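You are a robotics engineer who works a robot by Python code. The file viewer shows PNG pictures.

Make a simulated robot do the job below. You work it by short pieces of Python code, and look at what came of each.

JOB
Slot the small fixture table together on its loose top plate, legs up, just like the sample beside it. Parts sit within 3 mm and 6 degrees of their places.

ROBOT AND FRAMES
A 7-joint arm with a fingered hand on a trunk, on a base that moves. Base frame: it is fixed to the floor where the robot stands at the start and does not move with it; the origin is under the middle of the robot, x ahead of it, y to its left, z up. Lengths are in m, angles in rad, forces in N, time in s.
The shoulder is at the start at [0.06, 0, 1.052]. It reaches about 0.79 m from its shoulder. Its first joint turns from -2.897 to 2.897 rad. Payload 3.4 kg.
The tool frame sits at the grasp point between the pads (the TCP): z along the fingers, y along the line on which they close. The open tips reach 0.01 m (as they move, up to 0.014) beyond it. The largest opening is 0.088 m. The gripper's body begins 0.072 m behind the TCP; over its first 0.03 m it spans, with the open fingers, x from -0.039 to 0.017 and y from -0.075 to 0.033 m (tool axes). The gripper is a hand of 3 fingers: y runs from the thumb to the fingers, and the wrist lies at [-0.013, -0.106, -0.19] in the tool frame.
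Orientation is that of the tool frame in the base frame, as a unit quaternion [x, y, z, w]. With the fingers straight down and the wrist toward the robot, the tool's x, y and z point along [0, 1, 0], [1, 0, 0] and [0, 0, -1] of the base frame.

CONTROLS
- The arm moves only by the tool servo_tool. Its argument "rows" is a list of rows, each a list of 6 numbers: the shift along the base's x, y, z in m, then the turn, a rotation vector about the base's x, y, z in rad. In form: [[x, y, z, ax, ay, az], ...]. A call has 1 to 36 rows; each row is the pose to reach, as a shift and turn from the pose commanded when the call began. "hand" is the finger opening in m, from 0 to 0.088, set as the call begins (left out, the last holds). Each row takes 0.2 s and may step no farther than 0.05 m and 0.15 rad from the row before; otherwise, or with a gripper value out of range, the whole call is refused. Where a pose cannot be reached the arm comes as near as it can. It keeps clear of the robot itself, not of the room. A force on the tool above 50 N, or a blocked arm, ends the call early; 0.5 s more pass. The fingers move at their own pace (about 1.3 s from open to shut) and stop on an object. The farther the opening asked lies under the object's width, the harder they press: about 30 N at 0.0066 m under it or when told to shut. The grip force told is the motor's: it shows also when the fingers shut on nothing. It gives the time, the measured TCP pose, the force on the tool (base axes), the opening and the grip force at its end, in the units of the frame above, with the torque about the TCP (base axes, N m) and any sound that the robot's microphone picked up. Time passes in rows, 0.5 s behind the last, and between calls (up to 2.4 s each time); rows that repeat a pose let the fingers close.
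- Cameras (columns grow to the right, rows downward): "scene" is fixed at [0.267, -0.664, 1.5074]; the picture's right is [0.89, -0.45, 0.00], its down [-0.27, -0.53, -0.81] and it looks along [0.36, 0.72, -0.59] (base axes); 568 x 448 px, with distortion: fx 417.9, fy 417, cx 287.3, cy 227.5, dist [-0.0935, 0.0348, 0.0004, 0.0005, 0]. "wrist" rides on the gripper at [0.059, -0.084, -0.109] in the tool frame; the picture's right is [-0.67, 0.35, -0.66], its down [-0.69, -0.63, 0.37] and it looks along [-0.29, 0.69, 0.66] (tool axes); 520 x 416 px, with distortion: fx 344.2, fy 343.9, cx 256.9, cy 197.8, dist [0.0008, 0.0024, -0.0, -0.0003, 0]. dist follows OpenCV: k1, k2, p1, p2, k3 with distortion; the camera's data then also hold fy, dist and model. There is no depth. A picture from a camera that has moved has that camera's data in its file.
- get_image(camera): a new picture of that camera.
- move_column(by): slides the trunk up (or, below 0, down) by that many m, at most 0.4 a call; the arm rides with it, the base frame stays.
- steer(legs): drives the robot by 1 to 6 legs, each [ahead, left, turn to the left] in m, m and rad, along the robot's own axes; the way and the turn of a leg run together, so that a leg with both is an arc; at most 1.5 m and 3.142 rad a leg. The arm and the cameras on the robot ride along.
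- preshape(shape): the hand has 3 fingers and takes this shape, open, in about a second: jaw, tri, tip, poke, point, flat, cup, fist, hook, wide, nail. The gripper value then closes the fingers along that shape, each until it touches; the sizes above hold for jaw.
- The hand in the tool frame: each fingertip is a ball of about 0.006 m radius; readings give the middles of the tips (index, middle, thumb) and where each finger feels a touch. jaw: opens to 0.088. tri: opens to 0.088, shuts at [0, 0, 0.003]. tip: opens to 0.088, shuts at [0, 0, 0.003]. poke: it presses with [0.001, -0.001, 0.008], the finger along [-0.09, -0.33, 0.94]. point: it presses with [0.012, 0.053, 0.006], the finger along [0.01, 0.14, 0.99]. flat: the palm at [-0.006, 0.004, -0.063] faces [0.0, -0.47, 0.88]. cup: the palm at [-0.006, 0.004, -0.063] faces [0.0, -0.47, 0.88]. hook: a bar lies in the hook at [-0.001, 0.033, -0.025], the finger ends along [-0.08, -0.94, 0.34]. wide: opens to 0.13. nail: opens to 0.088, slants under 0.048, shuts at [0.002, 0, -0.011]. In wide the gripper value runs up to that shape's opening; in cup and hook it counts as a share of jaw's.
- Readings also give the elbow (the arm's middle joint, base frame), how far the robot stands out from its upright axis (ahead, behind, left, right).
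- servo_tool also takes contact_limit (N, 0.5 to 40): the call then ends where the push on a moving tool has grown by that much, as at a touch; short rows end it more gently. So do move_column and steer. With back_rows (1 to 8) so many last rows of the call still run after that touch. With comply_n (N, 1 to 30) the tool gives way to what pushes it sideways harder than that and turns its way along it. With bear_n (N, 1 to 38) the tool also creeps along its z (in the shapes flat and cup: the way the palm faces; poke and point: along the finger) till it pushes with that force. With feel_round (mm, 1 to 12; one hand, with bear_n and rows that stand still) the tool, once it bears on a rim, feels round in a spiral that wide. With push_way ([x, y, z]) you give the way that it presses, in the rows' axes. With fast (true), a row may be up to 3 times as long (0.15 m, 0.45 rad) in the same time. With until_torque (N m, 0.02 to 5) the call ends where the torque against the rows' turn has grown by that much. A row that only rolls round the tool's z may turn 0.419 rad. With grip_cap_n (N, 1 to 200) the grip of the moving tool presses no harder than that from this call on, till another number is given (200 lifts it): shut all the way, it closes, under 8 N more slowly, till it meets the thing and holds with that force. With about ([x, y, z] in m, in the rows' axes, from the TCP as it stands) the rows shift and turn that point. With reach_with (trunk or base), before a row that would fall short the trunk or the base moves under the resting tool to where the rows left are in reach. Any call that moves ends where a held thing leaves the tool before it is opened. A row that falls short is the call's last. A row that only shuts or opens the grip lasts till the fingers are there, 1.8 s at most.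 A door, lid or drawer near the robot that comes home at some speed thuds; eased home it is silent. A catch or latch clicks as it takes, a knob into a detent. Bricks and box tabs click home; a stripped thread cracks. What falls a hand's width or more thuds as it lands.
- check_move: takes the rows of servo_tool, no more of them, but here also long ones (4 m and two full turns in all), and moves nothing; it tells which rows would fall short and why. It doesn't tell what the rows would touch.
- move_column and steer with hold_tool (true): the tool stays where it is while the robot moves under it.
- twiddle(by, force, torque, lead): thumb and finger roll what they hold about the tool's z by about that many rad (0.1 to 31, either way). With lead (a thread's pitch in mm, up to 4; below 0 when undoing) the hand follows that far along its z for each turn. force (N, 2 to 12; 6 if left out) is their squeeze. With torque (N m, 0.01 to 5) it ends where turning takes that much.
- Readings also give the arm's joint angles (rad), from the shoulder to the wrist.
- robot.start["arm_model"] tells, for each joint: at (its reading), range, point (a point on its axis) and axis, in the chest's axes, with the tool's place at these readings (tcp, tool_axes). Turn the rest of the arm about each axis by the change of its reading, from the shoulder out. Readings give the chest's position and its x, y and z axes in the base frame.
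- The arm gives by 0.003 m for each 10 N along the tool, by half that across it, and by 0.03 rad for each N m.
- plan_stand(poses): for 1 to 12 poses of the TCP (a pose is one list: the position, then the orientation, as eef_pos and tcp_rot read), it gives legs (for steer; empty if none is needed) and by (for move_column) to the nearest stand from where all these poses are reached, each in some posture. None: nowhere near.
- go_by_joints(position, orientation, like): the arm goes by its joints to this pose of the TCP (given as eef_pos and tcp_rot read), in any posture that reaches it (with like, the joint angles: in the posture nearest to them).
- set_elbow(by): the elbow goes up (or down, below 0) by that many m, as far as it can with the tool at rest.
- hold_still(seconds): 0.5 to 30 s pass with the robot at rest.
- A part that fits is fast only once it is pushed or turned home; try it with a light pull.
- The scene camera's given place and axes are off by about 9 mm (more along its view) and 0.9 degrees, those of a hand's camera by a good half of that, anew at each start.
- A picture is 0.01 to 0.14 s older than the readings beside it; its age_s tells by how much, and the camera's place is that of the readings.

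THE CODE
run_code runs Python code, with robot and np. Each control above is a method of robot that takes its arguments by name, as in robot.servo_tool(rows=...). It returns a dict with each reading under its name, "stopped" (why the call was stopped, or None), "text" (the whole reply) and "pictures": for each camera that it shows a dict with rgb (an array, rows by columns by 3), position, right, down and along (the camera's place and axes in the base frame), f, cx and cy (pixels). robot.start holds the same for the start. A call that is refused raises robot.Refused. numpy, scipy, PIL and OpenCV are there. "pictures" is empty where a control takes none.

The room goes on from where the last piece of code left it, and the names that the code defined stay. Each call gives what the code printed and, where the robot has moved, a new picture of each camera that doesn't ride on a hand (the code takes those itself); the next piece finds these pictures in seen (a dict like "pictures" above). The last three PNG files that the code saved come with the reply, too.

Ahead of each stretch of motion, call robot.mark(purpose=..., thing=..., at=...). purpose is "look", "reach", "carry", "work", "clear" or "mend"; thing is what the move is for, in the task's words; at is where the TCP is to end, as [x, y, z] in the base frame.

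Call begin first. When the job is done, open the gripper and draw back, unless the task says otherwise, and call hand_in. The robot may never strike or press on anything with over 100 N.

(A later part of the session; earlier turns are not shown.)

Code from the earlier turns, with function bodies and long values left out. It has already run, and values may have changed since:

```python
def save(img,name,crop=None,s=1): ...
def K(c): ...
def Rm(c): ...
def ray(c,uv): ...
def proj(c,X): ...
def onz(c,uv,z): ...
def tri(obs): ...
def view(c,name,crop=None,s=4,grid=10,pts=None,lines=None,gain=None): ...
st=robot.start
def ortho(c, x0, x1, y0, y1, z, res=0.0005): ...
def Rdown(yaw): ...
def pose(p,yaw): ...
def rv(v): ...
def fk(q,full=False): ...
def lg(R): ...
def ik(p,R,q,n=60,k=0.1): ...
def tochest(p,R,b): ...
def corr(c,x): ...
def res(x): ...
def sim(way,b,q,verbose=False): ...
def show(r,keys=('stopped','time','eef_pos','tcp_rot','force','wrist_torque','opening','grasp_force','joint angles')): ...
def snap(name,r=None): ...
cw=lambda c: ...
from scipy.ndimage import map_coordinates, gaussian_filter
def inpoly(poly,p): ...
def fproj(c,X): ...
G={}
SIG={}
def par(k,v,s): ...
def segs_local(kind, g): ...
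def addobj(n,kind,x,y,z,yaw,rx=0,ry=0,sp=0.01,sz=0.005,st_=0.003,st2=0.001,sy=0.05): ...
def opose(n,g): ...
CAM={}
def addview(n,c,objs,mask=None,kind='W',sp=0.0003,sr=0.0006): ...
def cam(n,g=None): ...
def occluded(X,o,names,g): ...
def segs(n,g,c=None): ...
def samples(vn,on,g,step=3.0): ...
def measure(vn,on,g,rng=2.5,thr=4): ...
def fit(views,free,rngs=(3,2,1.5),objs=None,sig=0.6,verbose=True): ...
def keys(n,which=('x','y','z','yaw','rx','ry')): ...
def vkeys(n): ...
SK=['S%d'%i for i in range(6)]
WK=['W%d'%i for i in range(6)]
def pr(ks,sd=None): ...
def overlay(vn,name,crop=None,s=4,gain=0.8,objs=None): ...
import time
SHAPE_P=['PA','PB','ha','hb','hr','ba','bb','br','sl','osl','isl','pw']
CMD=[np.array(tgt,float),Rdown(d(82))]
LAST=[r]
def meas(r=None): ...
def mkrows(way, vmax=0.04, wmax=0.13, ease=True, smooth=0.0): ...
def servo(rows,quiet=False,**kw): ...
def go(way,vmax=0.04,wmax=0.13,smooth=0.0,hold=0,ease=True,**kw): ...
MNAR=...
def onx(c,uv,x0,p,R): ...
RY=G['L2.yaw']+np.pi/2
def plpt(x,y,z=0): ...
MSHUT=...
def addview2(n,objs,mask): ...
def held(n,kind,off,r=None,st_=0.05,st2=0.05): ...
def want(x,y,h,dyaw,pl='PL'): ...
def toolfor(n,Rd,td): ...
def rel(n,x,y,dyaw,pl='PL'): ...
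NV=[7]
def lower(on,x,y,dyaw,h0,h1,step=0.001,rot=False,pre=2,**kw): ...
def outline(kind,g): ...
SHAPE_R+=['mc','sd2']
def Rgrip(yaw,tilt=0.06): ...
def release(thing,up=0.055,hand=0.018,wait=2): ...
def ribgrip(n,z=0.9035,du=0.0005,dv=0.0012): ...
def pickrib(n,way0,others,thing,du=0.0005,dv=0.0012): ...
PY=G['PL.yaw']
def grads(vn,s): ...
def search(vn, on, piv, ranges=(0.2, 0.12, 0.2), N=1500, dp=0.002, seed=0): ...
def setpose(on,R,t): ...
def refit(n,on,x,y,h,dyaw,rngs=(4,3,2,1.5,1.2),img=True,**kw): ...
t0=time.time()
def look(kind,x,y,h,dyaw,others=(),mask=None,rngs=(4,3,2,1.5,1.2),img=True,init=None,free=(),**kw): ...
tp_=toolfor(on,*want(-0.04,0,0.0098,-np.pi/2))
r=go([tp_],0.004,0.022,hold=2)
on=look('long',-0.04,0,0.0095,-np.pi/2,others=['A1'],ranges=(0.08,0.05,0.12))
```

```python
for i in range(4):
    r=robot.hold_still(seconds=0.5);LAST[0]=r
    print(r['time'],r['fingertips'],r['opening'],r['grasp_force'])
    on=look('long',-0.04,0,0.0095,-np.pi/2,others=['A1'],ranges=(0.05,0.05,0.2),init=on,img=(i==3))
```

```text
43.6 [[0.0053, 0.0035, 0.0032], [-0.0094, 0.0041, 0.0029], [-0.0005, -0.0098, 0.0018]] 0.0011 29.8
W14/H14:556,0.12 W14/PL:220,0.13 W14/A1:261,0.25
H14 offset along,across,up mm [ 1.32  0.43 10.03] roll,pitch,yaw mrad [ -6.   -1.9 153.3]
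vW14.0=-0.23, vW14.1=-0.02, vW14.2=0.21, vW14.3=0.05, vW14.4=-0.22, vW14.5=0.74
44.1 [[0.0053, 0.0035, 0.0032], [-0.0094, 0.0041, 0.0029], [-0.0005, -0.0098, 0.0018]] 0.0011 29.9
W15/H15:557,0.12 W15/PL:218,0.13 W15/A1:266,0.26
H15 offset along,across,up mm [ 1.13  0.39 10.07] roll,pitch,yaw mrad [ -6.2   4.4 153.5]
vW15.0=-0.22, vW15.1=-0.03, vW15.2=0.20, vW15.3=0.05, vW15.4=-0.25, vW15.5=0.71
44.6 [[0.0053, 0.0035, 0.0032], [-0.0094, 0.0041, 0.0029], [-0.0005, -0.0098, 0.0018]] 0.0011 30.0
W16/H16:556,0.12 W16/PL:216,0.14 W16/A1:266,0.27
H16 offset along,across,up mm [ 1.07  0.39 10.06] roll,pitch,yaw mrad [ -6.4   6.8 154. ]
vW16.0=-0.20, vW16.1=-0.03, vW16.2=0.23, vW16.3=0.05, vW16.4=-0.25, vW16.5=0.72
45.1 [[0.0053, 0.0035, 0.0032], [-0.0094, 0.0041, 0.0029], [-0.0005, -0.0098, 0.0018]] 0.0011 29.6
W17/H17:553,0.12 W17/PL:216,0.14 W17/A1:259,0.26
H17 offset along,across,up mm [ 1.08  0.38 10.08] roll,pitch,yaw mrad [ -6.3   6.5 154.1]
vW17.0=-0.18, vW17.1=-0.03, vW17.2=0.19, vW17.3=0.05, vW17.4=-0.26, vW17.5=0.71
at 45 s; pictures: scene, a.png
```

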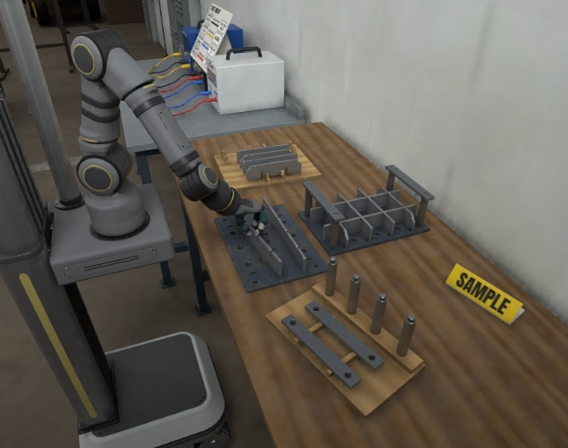

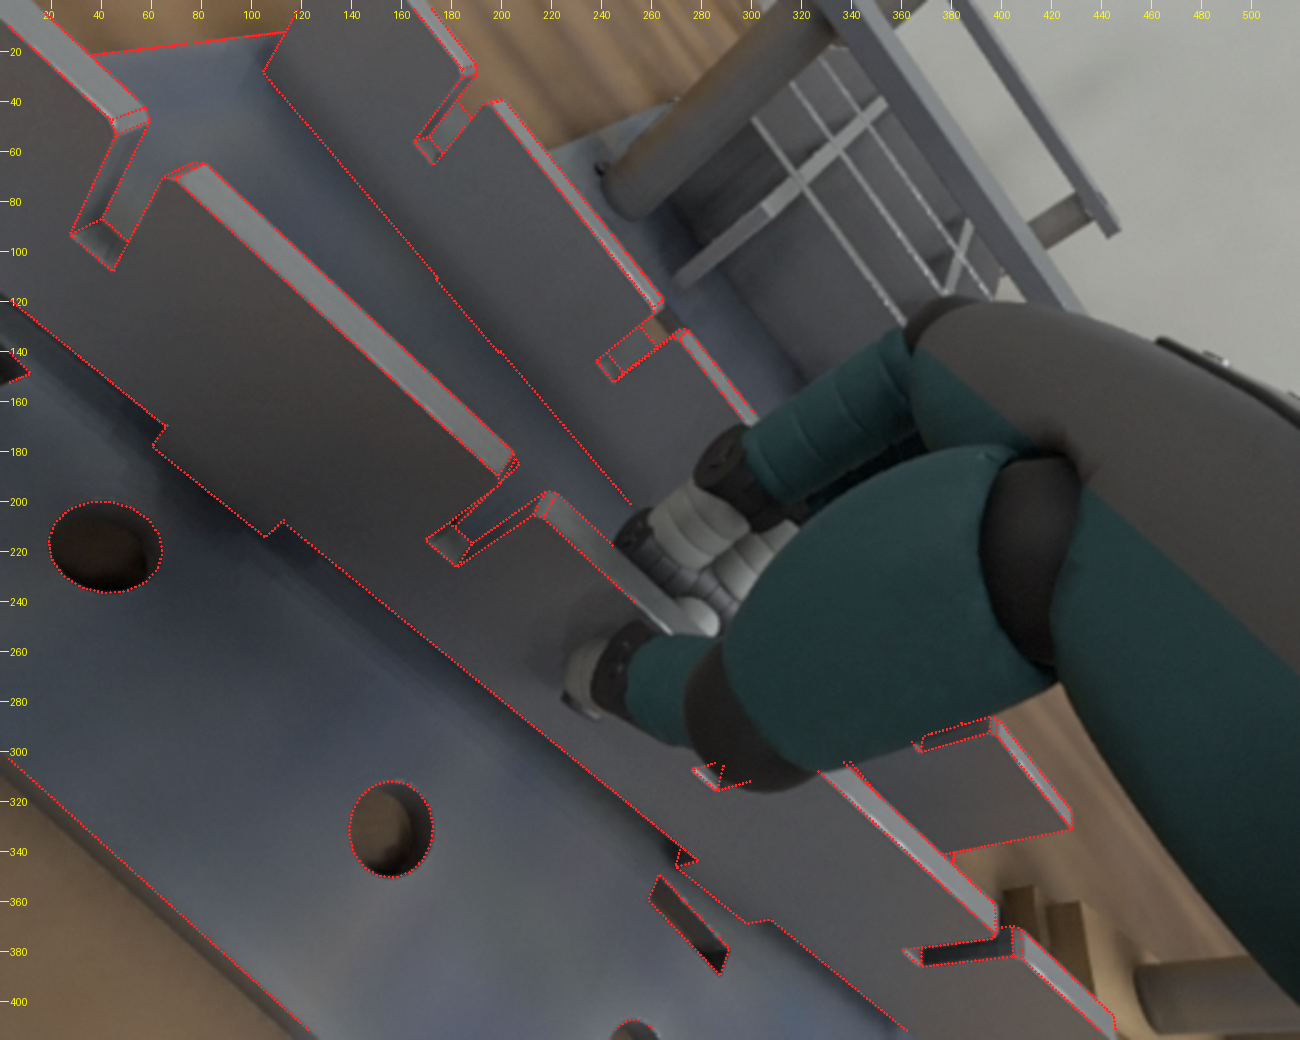

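```python
def glide(p,R,n=8,hold=2,**kw):
    v=np.r_[p-CMD[0],lg(R@CMD[1].T)];s=(1-np.cos(np.pi*np.arange(1,n+1)/n))/2
    rows=[list(map(float,v*x)) for x in s];return servo(rows+[rows[-1]]*hold,**kw)
G[on+'.ry']=0.003
tp_=toolfor(on,*want(-0.04,0,0.0092,-np.pi/2))
r=glide(*tp_,n=11,hold=3);print(r['joint angles'],r['fingertips'])
on=look('long',-0.04,0,0.0092,-np.pi/2,others=['A1'],ranges=(0.05,0.05,0.15))
```

```text
stop: None | t 48.0 pos [0.5742, 0.1087, 0.8973] err mm [-1.  -0.8 -0.3] mrad [2.3 1.1 2.1] F [-0.6, -0.2, -5.0] T [0.03, -0.02, 0.01] open 0.0011 grip 29.9
{'mean force': [0.16, 0.04, -5.37], 'touch': [[0.0053, 0.0, 0.0038], [-0.0089, 0.0013, 0.002], [-0.0006, -0.0057, 0.0016]], "joints allow a turn about the tool's z of": [0.175, -3.491]}
[0.36, 0.033, -0.436, 2.503, 1.522, 0.513, -2.126] [[0.0053, 0.0035, 0.0032], [-0.0094, 0.0041, 0.0029], [-0.0005, -0.0098, 0.0018]]
W18/H18:550,0.10 W18/PL:182,0.14 W18/A1:240,0.27
H18 offset along,across,up mm [-1.14 -1.48  8.78] roll,pitch,yaw mrad [1.1 2.3 3.1]
vW18.0=0.13, vW18.1=-0.20, vW18.2=-0.46, vW18.3=-0.73, vW18.4=0.42, vW18.5=-1.25
at 48 s; pictures: scene, a.png
```

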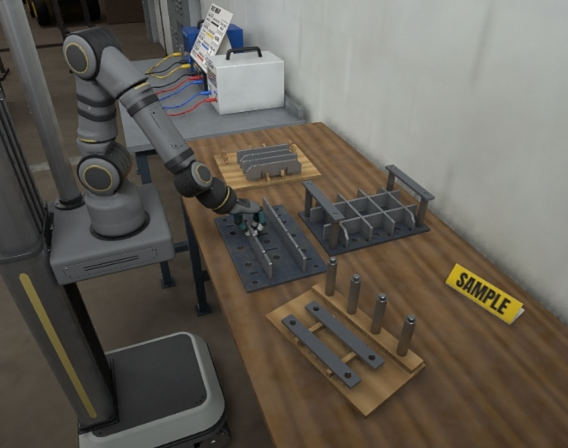

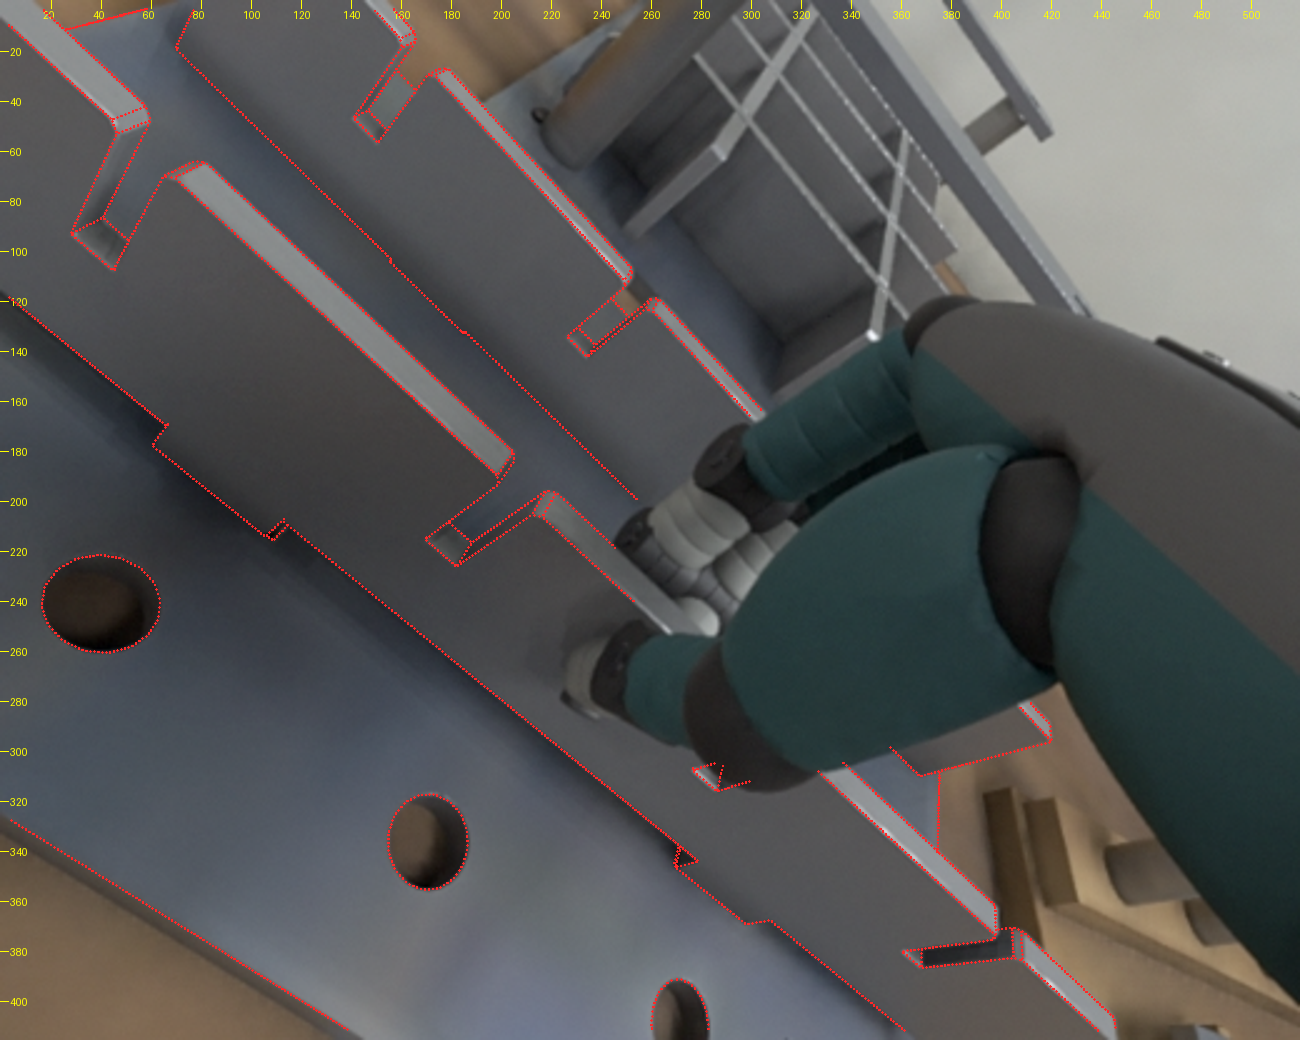

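```python
r=lower(on,-0.04,0,-np.pi/2,0.0085,-0.003,contact_limit=6)
on=look('long',-0.04,0,0.003,-np.pi/2,others=['A1'],ranges=(0.1,0.05,0.05),dp=0.005)
```

```text
stop: stopped in row 14: the force on the tool changed by as much as was asked; the commanded pose now lies on the row's line, as far along as the tool got | t 51.4 pos [0.5768, 0.1072, 0.8899] err mm [0. 0. 0.] mrad [0. 0. 0.] F [-1.3, 0.5, -4.1] T [-0.01, 0.03, 0.03] open 0.0011 grip 30.0
{'touch': [[0.0055, 0.0006, 0.0027], [-0.0089, 0.0002, 0.0017], [0.0003, -0.0053, 0.0021]], "joints allow a turn about the tool's z of": [0.175, -3.491], 'stopped in row 14': "the force on the tool changed by as much as was asked; the commanded pose now lies on the row's line, as far along as the tool got"}
W19/H19:420,0.14 W19/PL:179,0.13 W19/A1:222,0.29
H19 offset along,across,up mm [0.13 0.03 0.71] roll,pitch,yaw mrad [-26.7   2.2   1.8]
vW19.0=-0.24, vW19.1=0.02, vW19.2=0.11, vW19.3=0.16, vW19.4=-0.33, vW19.5=-0.45
at 51 s; pictures: scene, a.png
```

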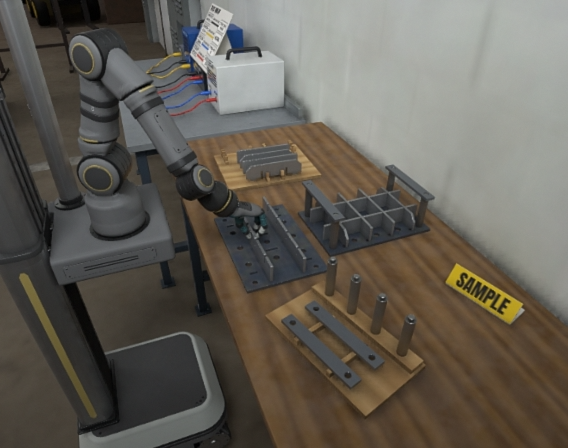

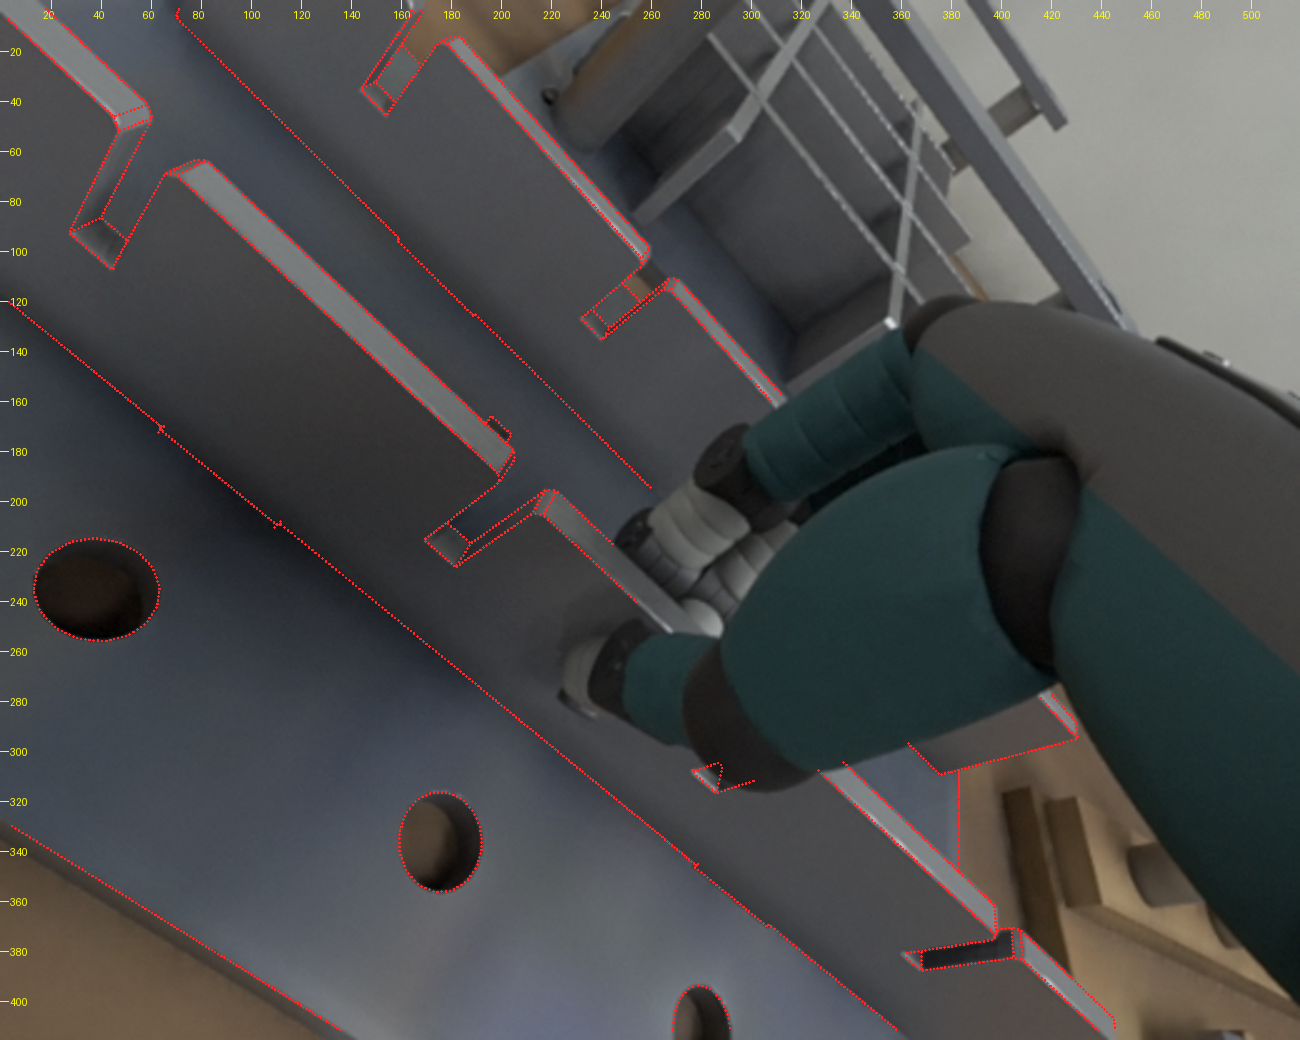

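```python
r=release('long rib',wait=3)
addobj('A2','long',*want(-0.04,0,0,-np.pi/2)[1],G['PL.yaw']-np.pi/2,st_=0.03,st2=0.002,sp=0.0007,sz=0.0005,sy=0.004)
v='W%d'%NV[0];NV[0]+=1;snap(v,r);addview2(v,['A1','A2','PL'],MNAR+MSHUT)
fit([v],vkeys(v)+keys('A2')+keys('A1'),rngs=(5,4,3,2,1.5,1.2));rel('A2',-0.04,0,-np.pi/2);rel('A1',0.04,0,-np.pi/2);pr(vkeys(v));VA=v
overlay(v,'c.png',(0,0,520,416),2.5)
r=pickrib('C4',[([0.61,0.19,0.985],Rgrip(0.8*PY+0.2*RY))],['C3'],'plain cross rib')
print(r['fingertips'])
c=snap('G2',r);view(c,'a.png',None,2.5,grid=20,gain=0.8)
```

```text
stop: None | t 53.4 pos [0.5736, 0.1086, 0.9434] err mm [-3.2  1.4 -1.5] mrad [-1.4  1.4  1.3] F [1.0, 0.9, -0.4] T [-0.02, 0.01, 0.02] open 0.0193 grip 0.1
{"joints allow a turn about the tool's z of": [0.349, -3.491]}
W20/A1:228,0.21 W20/A2:390,0.12 W20/PL:229,0.15
A2 offset along,across,up mm [0.2 0.3 0.4] roll,pitch,yaw mrad [ 0.7 -0.1  0.6]
A1 offset along,across,up mm [-0.39  0.17  0.16] roll,pitch,yaw mrad [-0.6  0.   0. ]
vW20.0=-0.10, vW20.1=-0.53, vW20.2=-0.24, vW20.3=0.87, vW20.4=-0.22, vW20.5=-0.59
stop: None | t 57.1 pos [0.7844, 0.5011, 0.9339] err mm [-1.5 -0.7  0.4] mrad [-2.  -1.7 -0.5] F [0.2, 0.4, -0.5] T [-0.01, -0.04, 0.01] open 0.0193 grip 0.1
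{"joints allow a turn about the tool's z of": [2.967, -0.698]}
W21/C4:333,0.17 W21/C3:312,0.12
vW21.0=-0.09, vW21.1=0.13, vW21.2=0.30, vW21.3=0.20, vW21.4=-1.15, vW21.5=-0.35
stop: None | t 59.0 pos [0.7859, 0.5033, 0.9035] err mm [-0.   1.5  0. ] mrad [-2.  -1.7 -0.5] F [0.6, 0.4, 0.2] T [-0.02, 0.01, 0.01] open 0.0193 grip 0.0
{"joints allow a turn about the tool's z of": [2.967, -0.698]}
stop: None | t 61.2 pos [0.7849, 0.5026, 0.9019] err mm [-1.   0.8 -1.6] mrad [-2.  -1.7 -0.5] F [1.3, -0.3, -0.7] T [0.03, -0.03, 0.03] open 0.0006 grip 30.0
{'mean force': [0.33, -0.43, 0.01], 'touch': [[0.0041, 0.0003, 0.0019], [-0.009, -0.0004, 0.0029], [-0.0004, -0.0056, 0.0023]], "joints allow a turn about the tool's z of": [2.967, -0.698]}
[[0.0037, 0.0022, 0.0015], [-0.0089, 0.003, 0.0029], [-0.0011, -0.0089, 0.0019]]
at 61 s; pictures: scene, c.png, b.png, a.png
```

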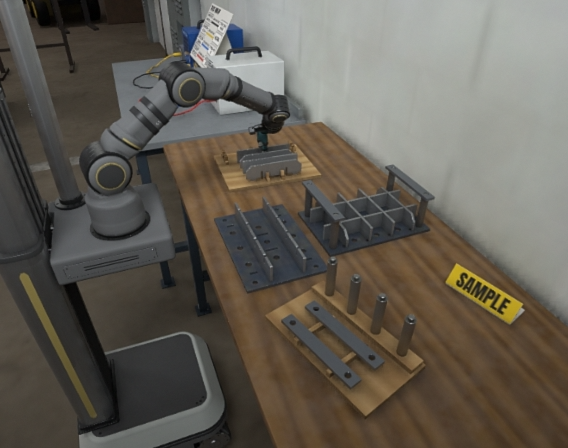

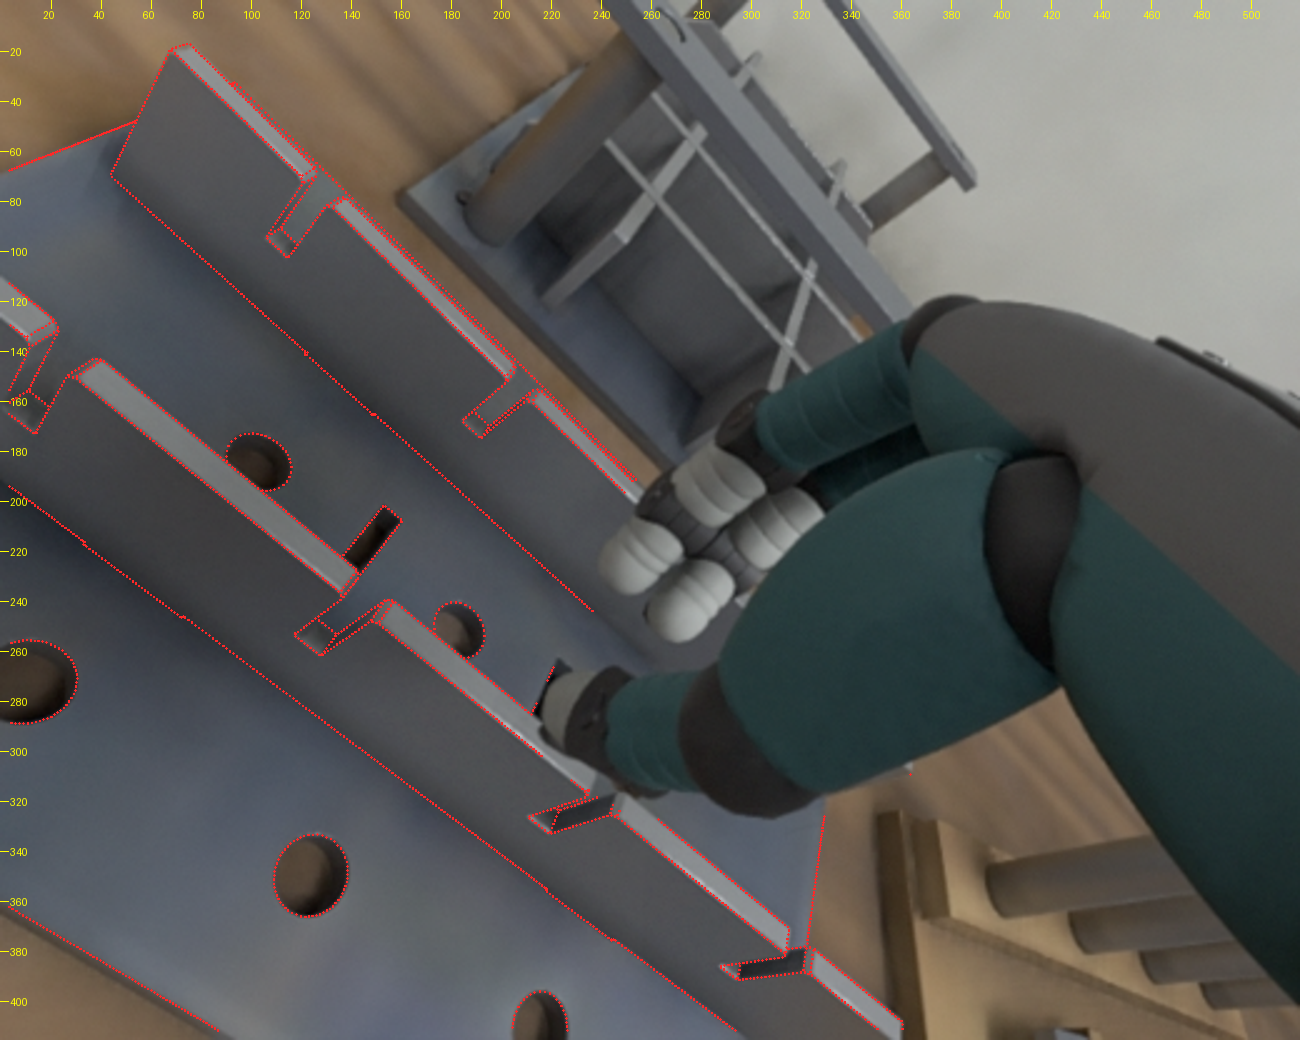

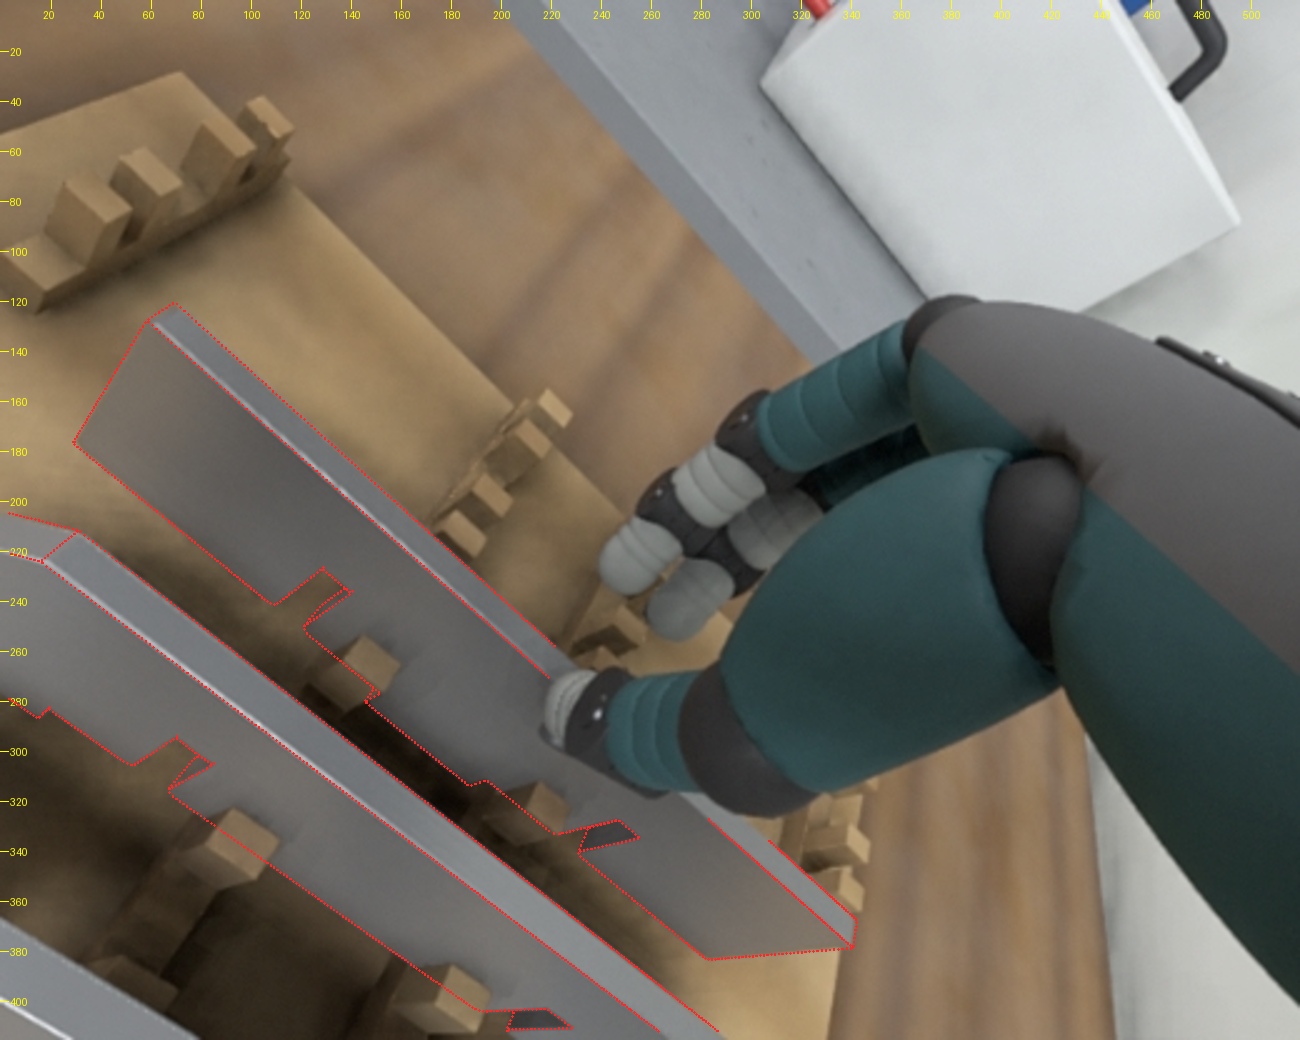

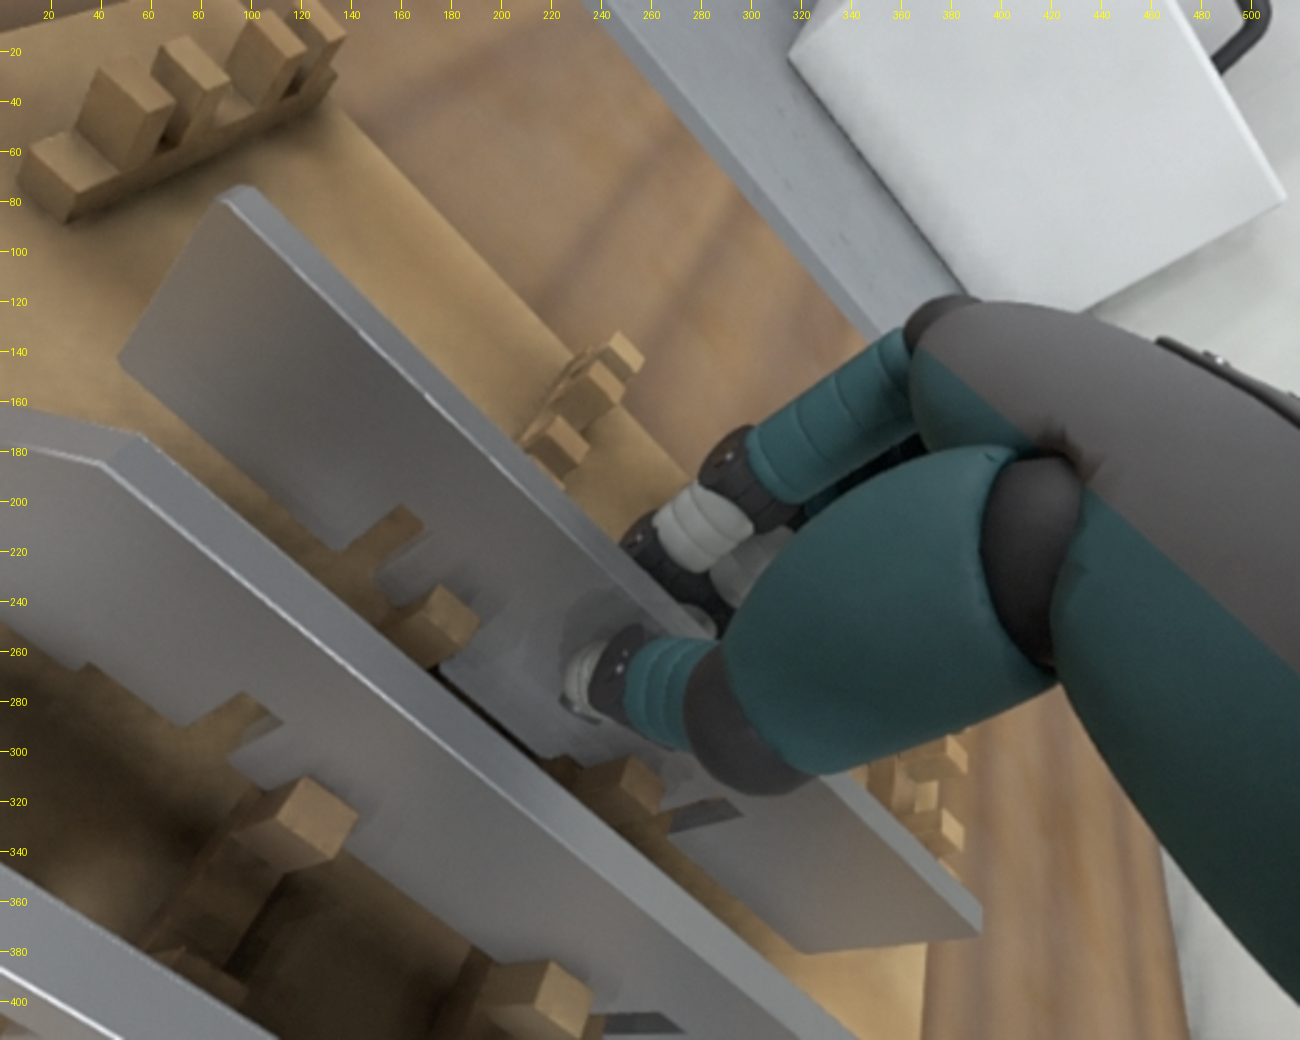

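```python
CMD[0]=CMD[0]+np.array([-0.0009,0.0008,-0.0006])
def servo(rows,quiet=False,**kw):
    r=robot.servo_tool(rows=rows,**kw);LAST[0]=r
    if r['stopped'] is None:
        CMD[0]=CMD[0]+np.array(rows[-1][:3]);CMD[1]=rv(rows[-1][3:])@CMD[1]
    else:
        p,R=meas(r)
        if "row's line" in r['stopped']:
            Z=np.r_[np.zeros((1,6)),np.array(rows)];ZZ=np.concatenate([Z[i]+(Z[i+1]-Z[i])*np.linspace(0,1,20)[:,None] for i in range(len(rows))])
            j=np.argmin(np.linalg.norm(CMD[0]+ZZ[:,:3]-p,axis=1)+0.1*np.linalg.norm(ZZ[:,3:]-lg(R@CMD[1].T),axis=1));CMD[0]=CMD[0]+ZZ[j,:3];CMD[1]=rv(ZZ[j,3:])@CMD[1]
        else: CMD[0],CMD[1]=p,R
    if not quiet:
        p,R=meas(r);print('stop:',(r['stopped'] or '')[:200],'| t',r['time'],'pos',r['eef_pos'],'err mm',np.round((p-CMD[0])*1000,1),'mrad',np.round(lg(R@CMD[1].T)*1000,1),'F',r.get('mean force',r['force']),'T',r['wrist_torque'],'open',r['opening'],'grip',r['grasp_force'])
        ex=[k for k in r if k not in st and k not in('pictures','mean force') and not k.startswith(('joints allow','stopped in'))]
        if ex:print({k:r[k] for k in ex})
    return r
def carrycross(y,thing,h=0.052):
    Rg=Rgrip(G['PL.yaw']+np.pi/2,0.075)
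    hov=plpt(0.0003,y+0.0012,0.030+h)
    way=[(CMD[0]+[0,0,0.075],CMD[1]),([0.635,0.31,0.98],Rg),(hov+[0.002,0.02,0.03],Rg),(hov+[0,0,0.015],Rg),(hov,Rg)]
    rows=mkrows(way,0.03,0.10,True,0.03);ck=robot.check_move(rows=rows)['text'];print(len(rows),ck)
    assert ck.startswith('every')
    robot.mark(purpose='carry',thing=thing,at=list(map(float,plpt(0,y,0.030))))
    r=servo(rows+[rows[-1]]*3);print(r['joint angles'],r['fingertips'])
carrycross(0.033,'plain cross rib')
on=look('inner',0,0.033,0.052,0,others=['A1','A2'])
```

```text
19 every row is in reach
fingertips at the last pose, as now bent (base frame): [[0.614, 0.144, 0.939], [0.627, 0.143, 0.938], [0.617, 0.132, 0.938]]
stop:  | t 66.4 pos [0.6195, 0.1398, 0.9419] err mm [ 2.3 -0.6  0.8] mrad [-1.  -2.4 -5.1] F [0.02, -0.17, -3.67] T [-0.04, 0.0, -0.02] open 0.0002 grip 30.3
{'touch': [[0.0045, -0.0006, 0.0016], [-0.0089, -0.001, 0.0031], [0.0001, -0.0058, 0.0017]]}
[0.466, 0.497, -0.19, 1.667, 0.648, 1.504, -2.438] [[0.0043, 0.0032, 0.0033], [-0.0089, 0.003, 0.0029], [-0.0011, -0.0089, 0.0019]]
W22/H22:400,0.17 W22/PL:281,0.14 W22/A1:73,0.16 W22/A2:283,0.31
H22 offset along,across,up mm [ 2.33 -0.88 51.79] roll,pitch,yaw mrad [ -4.6  -3.  -30.8]
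vW22.0=0.17, vW22.1=-0.50, vW22.2=-0.79, vW22.3=0.37, vW22.4=-0.36, vW22.5=0.33
at 66 s; pictures: scene, a.png
```

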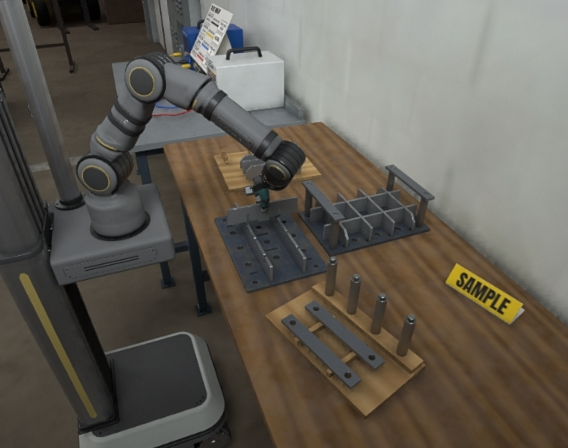

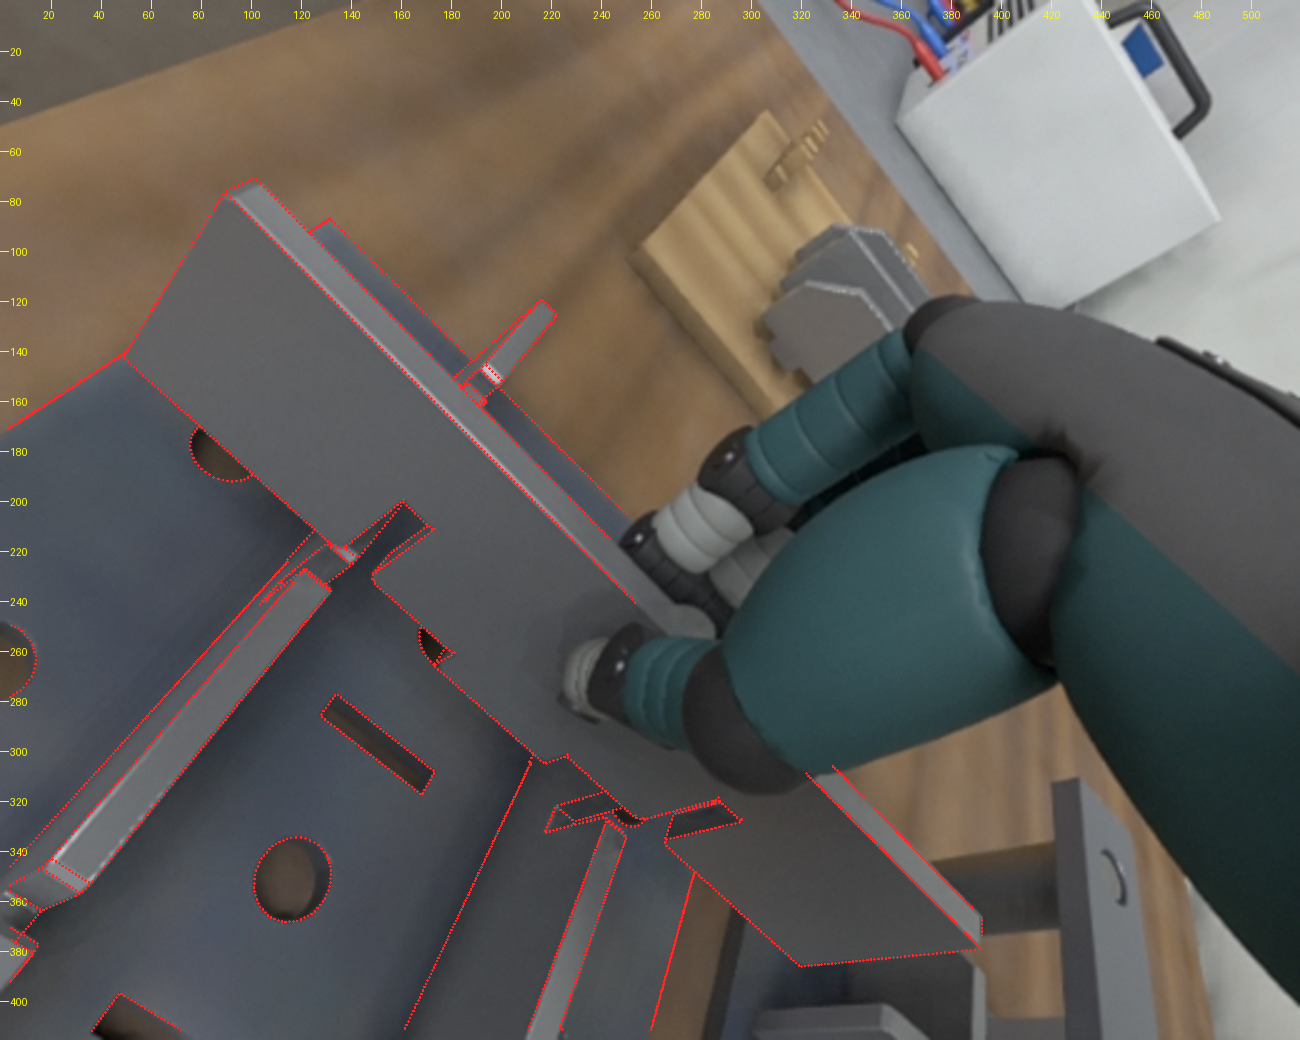

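```python
GV=['W0','W1','W2','W3','W4','W5','W6','W7','W10','W11','W17','W20','W21','W22']
def globalfit(views,extra=(),rngs=(1.5,1.2)):
    obs=sorted(set(sum([CAM[v]['objs'] for v in views],[])))
    fr_=sum([keys(n) for n in obs],[])+WK+SK+sum([vkeys(v) for v in views if CAM[v]['kind']=='W'],[])+SHAPE_R+SHAPE_P+list(extra)
    return fit(views,fr_,rngs=rngs,verbose=False)
t0=time.time();sd=globalfit(['S0']+GV);print(time.time()-t0)
pr(SHAPE_R,sd);pr(SHAPE_P,sd);pr(WK,sd);pr(SK,sd);pr(keys('PL'),sd)
rel('A2',-0.04,0,-np.pi/2);rel('A1',0.04,0,-np.pi/2);rel(on,0,0.033,0)
tp_=toolfor(on,*want(0,0.033,0.0455,0))
r=glide(*tp_,n=5,hold=2)
on=look('inner',0,0.033,0.0455,0,others=['A1','A2'],ranges=(0.05,0.05,0.08))
```

```text
15.75380825996399
t=6.08±0.02, H=43.41±0.11, LL=279.14±0.40, p=65.93±0.09, sw=6.86±0.04, sd=22.52±0.07, tp=66.00±0.11, tw=23.67±0.22, th=7.00±0.09, LC=178.94±0.35, q=39.95±0.07, cu=17.54±0.34, cw=18.26±0.74, otp=67.97±0.44, otw=17.73±0.98, itw=29.73±0.45, mc=1.35±0.04, sd2=22.46±0.18
PA=299.92±0.39, PB=199.80±0.27, ha=129.83±0.35, hb=74.89±0.32, hr=5.47±0.22, ba=65.91±0.10, bb=69.93±0.11, br=7.81±0.03, sl=24.38±0.20, osl=18.44±0.88, isl=30.31±0.14, pw=6.33±0.05
W0=7.42±0.88, W1=3.05±0.75, W2=1.64±0.74, W3=0.36±0.37, W4=1.36±0.34, W5=-2.97±0.36
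S0=-5.08±2.02, S1=-12.24±2.23, S2=3.15±2.24, S3=-0.01±2.48, S4=-4.30±2.25, S5=12.60±2.87
PL.x=613.68±0.30, PL.y=106.17±0.29, PL.z=858.69±0.30, PL.yaw=-91.60±1.11, PL.rx=0.38±0.43, PL.ry=0.08±0.47
A2 offset along,across,up mm [0.18 0.58 0.46] roll,pitch,yaw mrad [7.7 0.4 0.7]
A1 offset along,across,up mm [-0.36  0.53  0.43] roll,pitch,yaw mrad [11.4  0.2  0. ]
H22 offset along,across,up mm [ 2.28 -1.09 52.12] roll,pitch,yaw mrad [  3.1  -2.7 -30.3]
stop:  | t 67.9 pos [0.6159, 0.1402, 0.9342] err mm [ 0.9 -1.5 -0.3] mrad [ 1.8 -4.4 -5.2] F [-0.27, 0.19, -3.96] T [-0.01, 0.04, 0.0] open 0.0002 grip 30.5
{'touch': [[0.0049, -0.0008, 0.0016], [-0.0086, -0.0012, 0.0035], [0.0, -0.0061, 0.0018]]}
W23/H23:397,0.15 W23/PL:307,0.09 W23/A1:64,0.16 W23/A2:315,0.26
H23 offset along,across,up mm [-0.63 -0.25 46.35] roll,pitch,yaw mrad [ 5.4 -2.5  2.1]
vW23.0=-0.37, vW23.1=-0.20, vW23.2=-0.43, vW23.3=0.55, vW23.4=-0.86, vW23.5=1.02
at 68 s; pictures: scene, a.png
```

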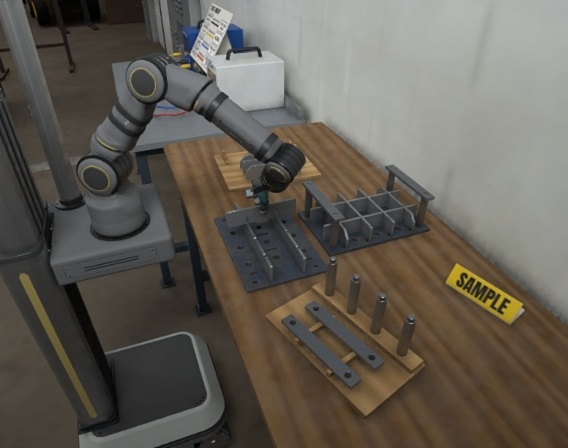

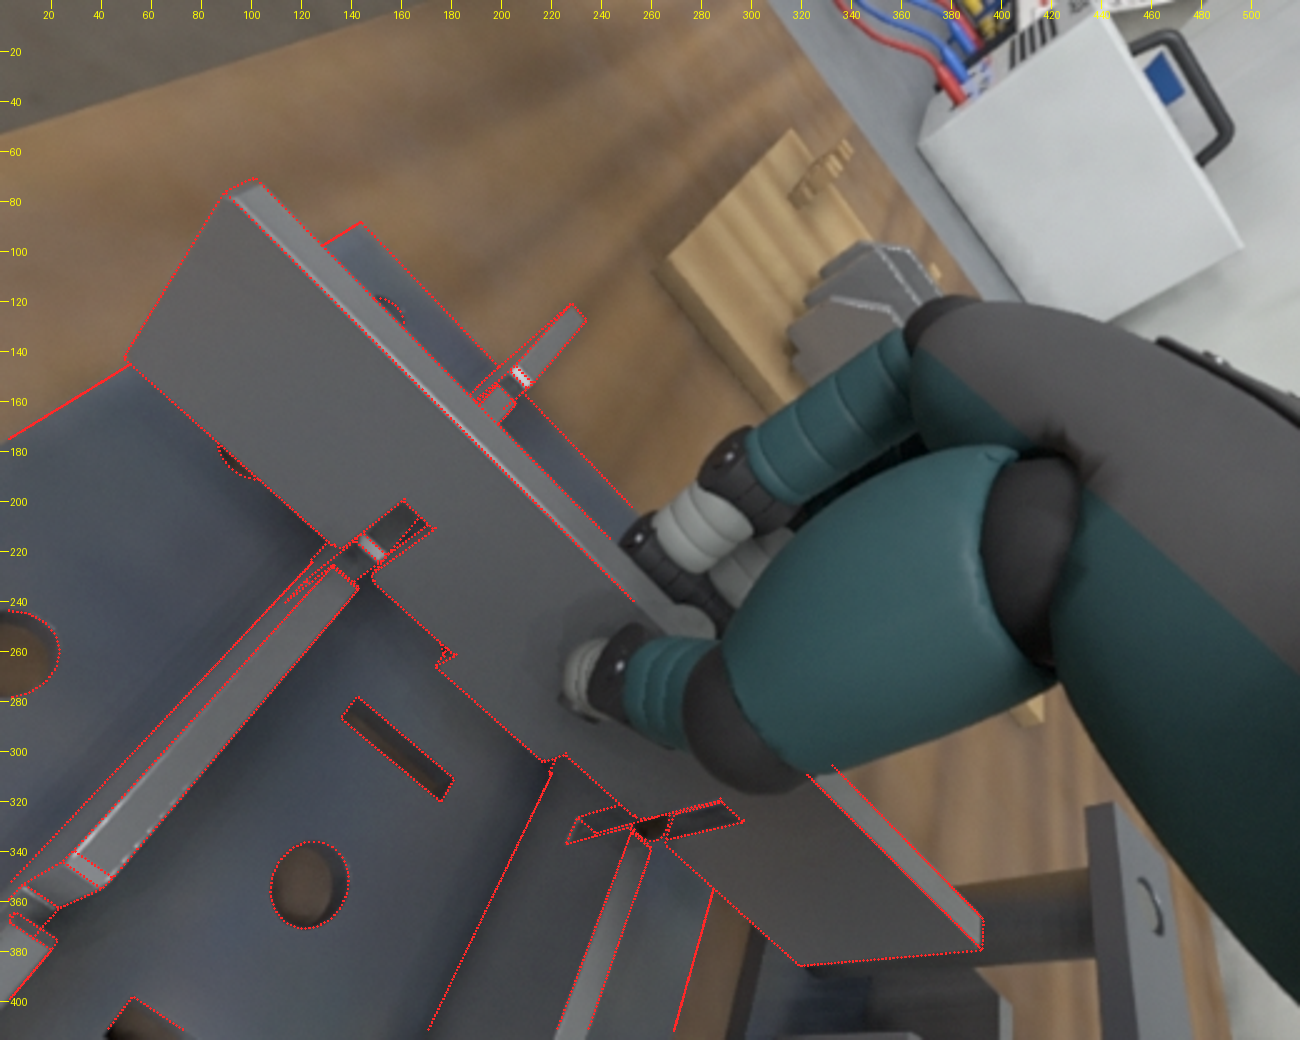

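```python
r=lower(on,0,0.033,0,0.045,-0.003,step=0.002,pre=1,contact_limit=6)
hh=r['eef_pos'][2]-0.8885;print('h about',hh)
on=look('inner',0,0.033,max(hh,0),0,others=['A1','A2'],ranges=(0.06,0.05,0.05),dp=0.003)
```

```text
stop: stopped in row 25: the force on the tool changed by as much as was asked; the commanded pose now lies on the row's line, as far along as the tool got | t 73.7 pos [0.6163, 0.1405, 0.8882] err mm [ 0.6 -1.4 -0. ] mrad [ 1.8 -4.4 -5.2] F [0.9, -1.0, -1.1] T [0.02, 0.04, 0.03] open 0.0 grip 29.6
{'touch': [[0.005, 0.0002, 0.0028], [-0.0106, -0.0015, 0.0029], [0.0002, -0.0073, 0.0016]]}
h about -0.00029999999999996696
W24/H24:277,0.13 W24/PL:200,0.23 W24/A1:85,0.13 W24/A2:458,0.37
H24 offset along,across,up mm [0.43 0.1  1.02] roll,pitch,yaw mrad [14.4  9.  12.2]
vW24.0=-0.58, vW24.1=-0.73, vW24.2=-0.63, vW24.3=0.39, vW24.4=-0.44, vW24.5=0.23
at 74 s; pictures: scene, a.png
```

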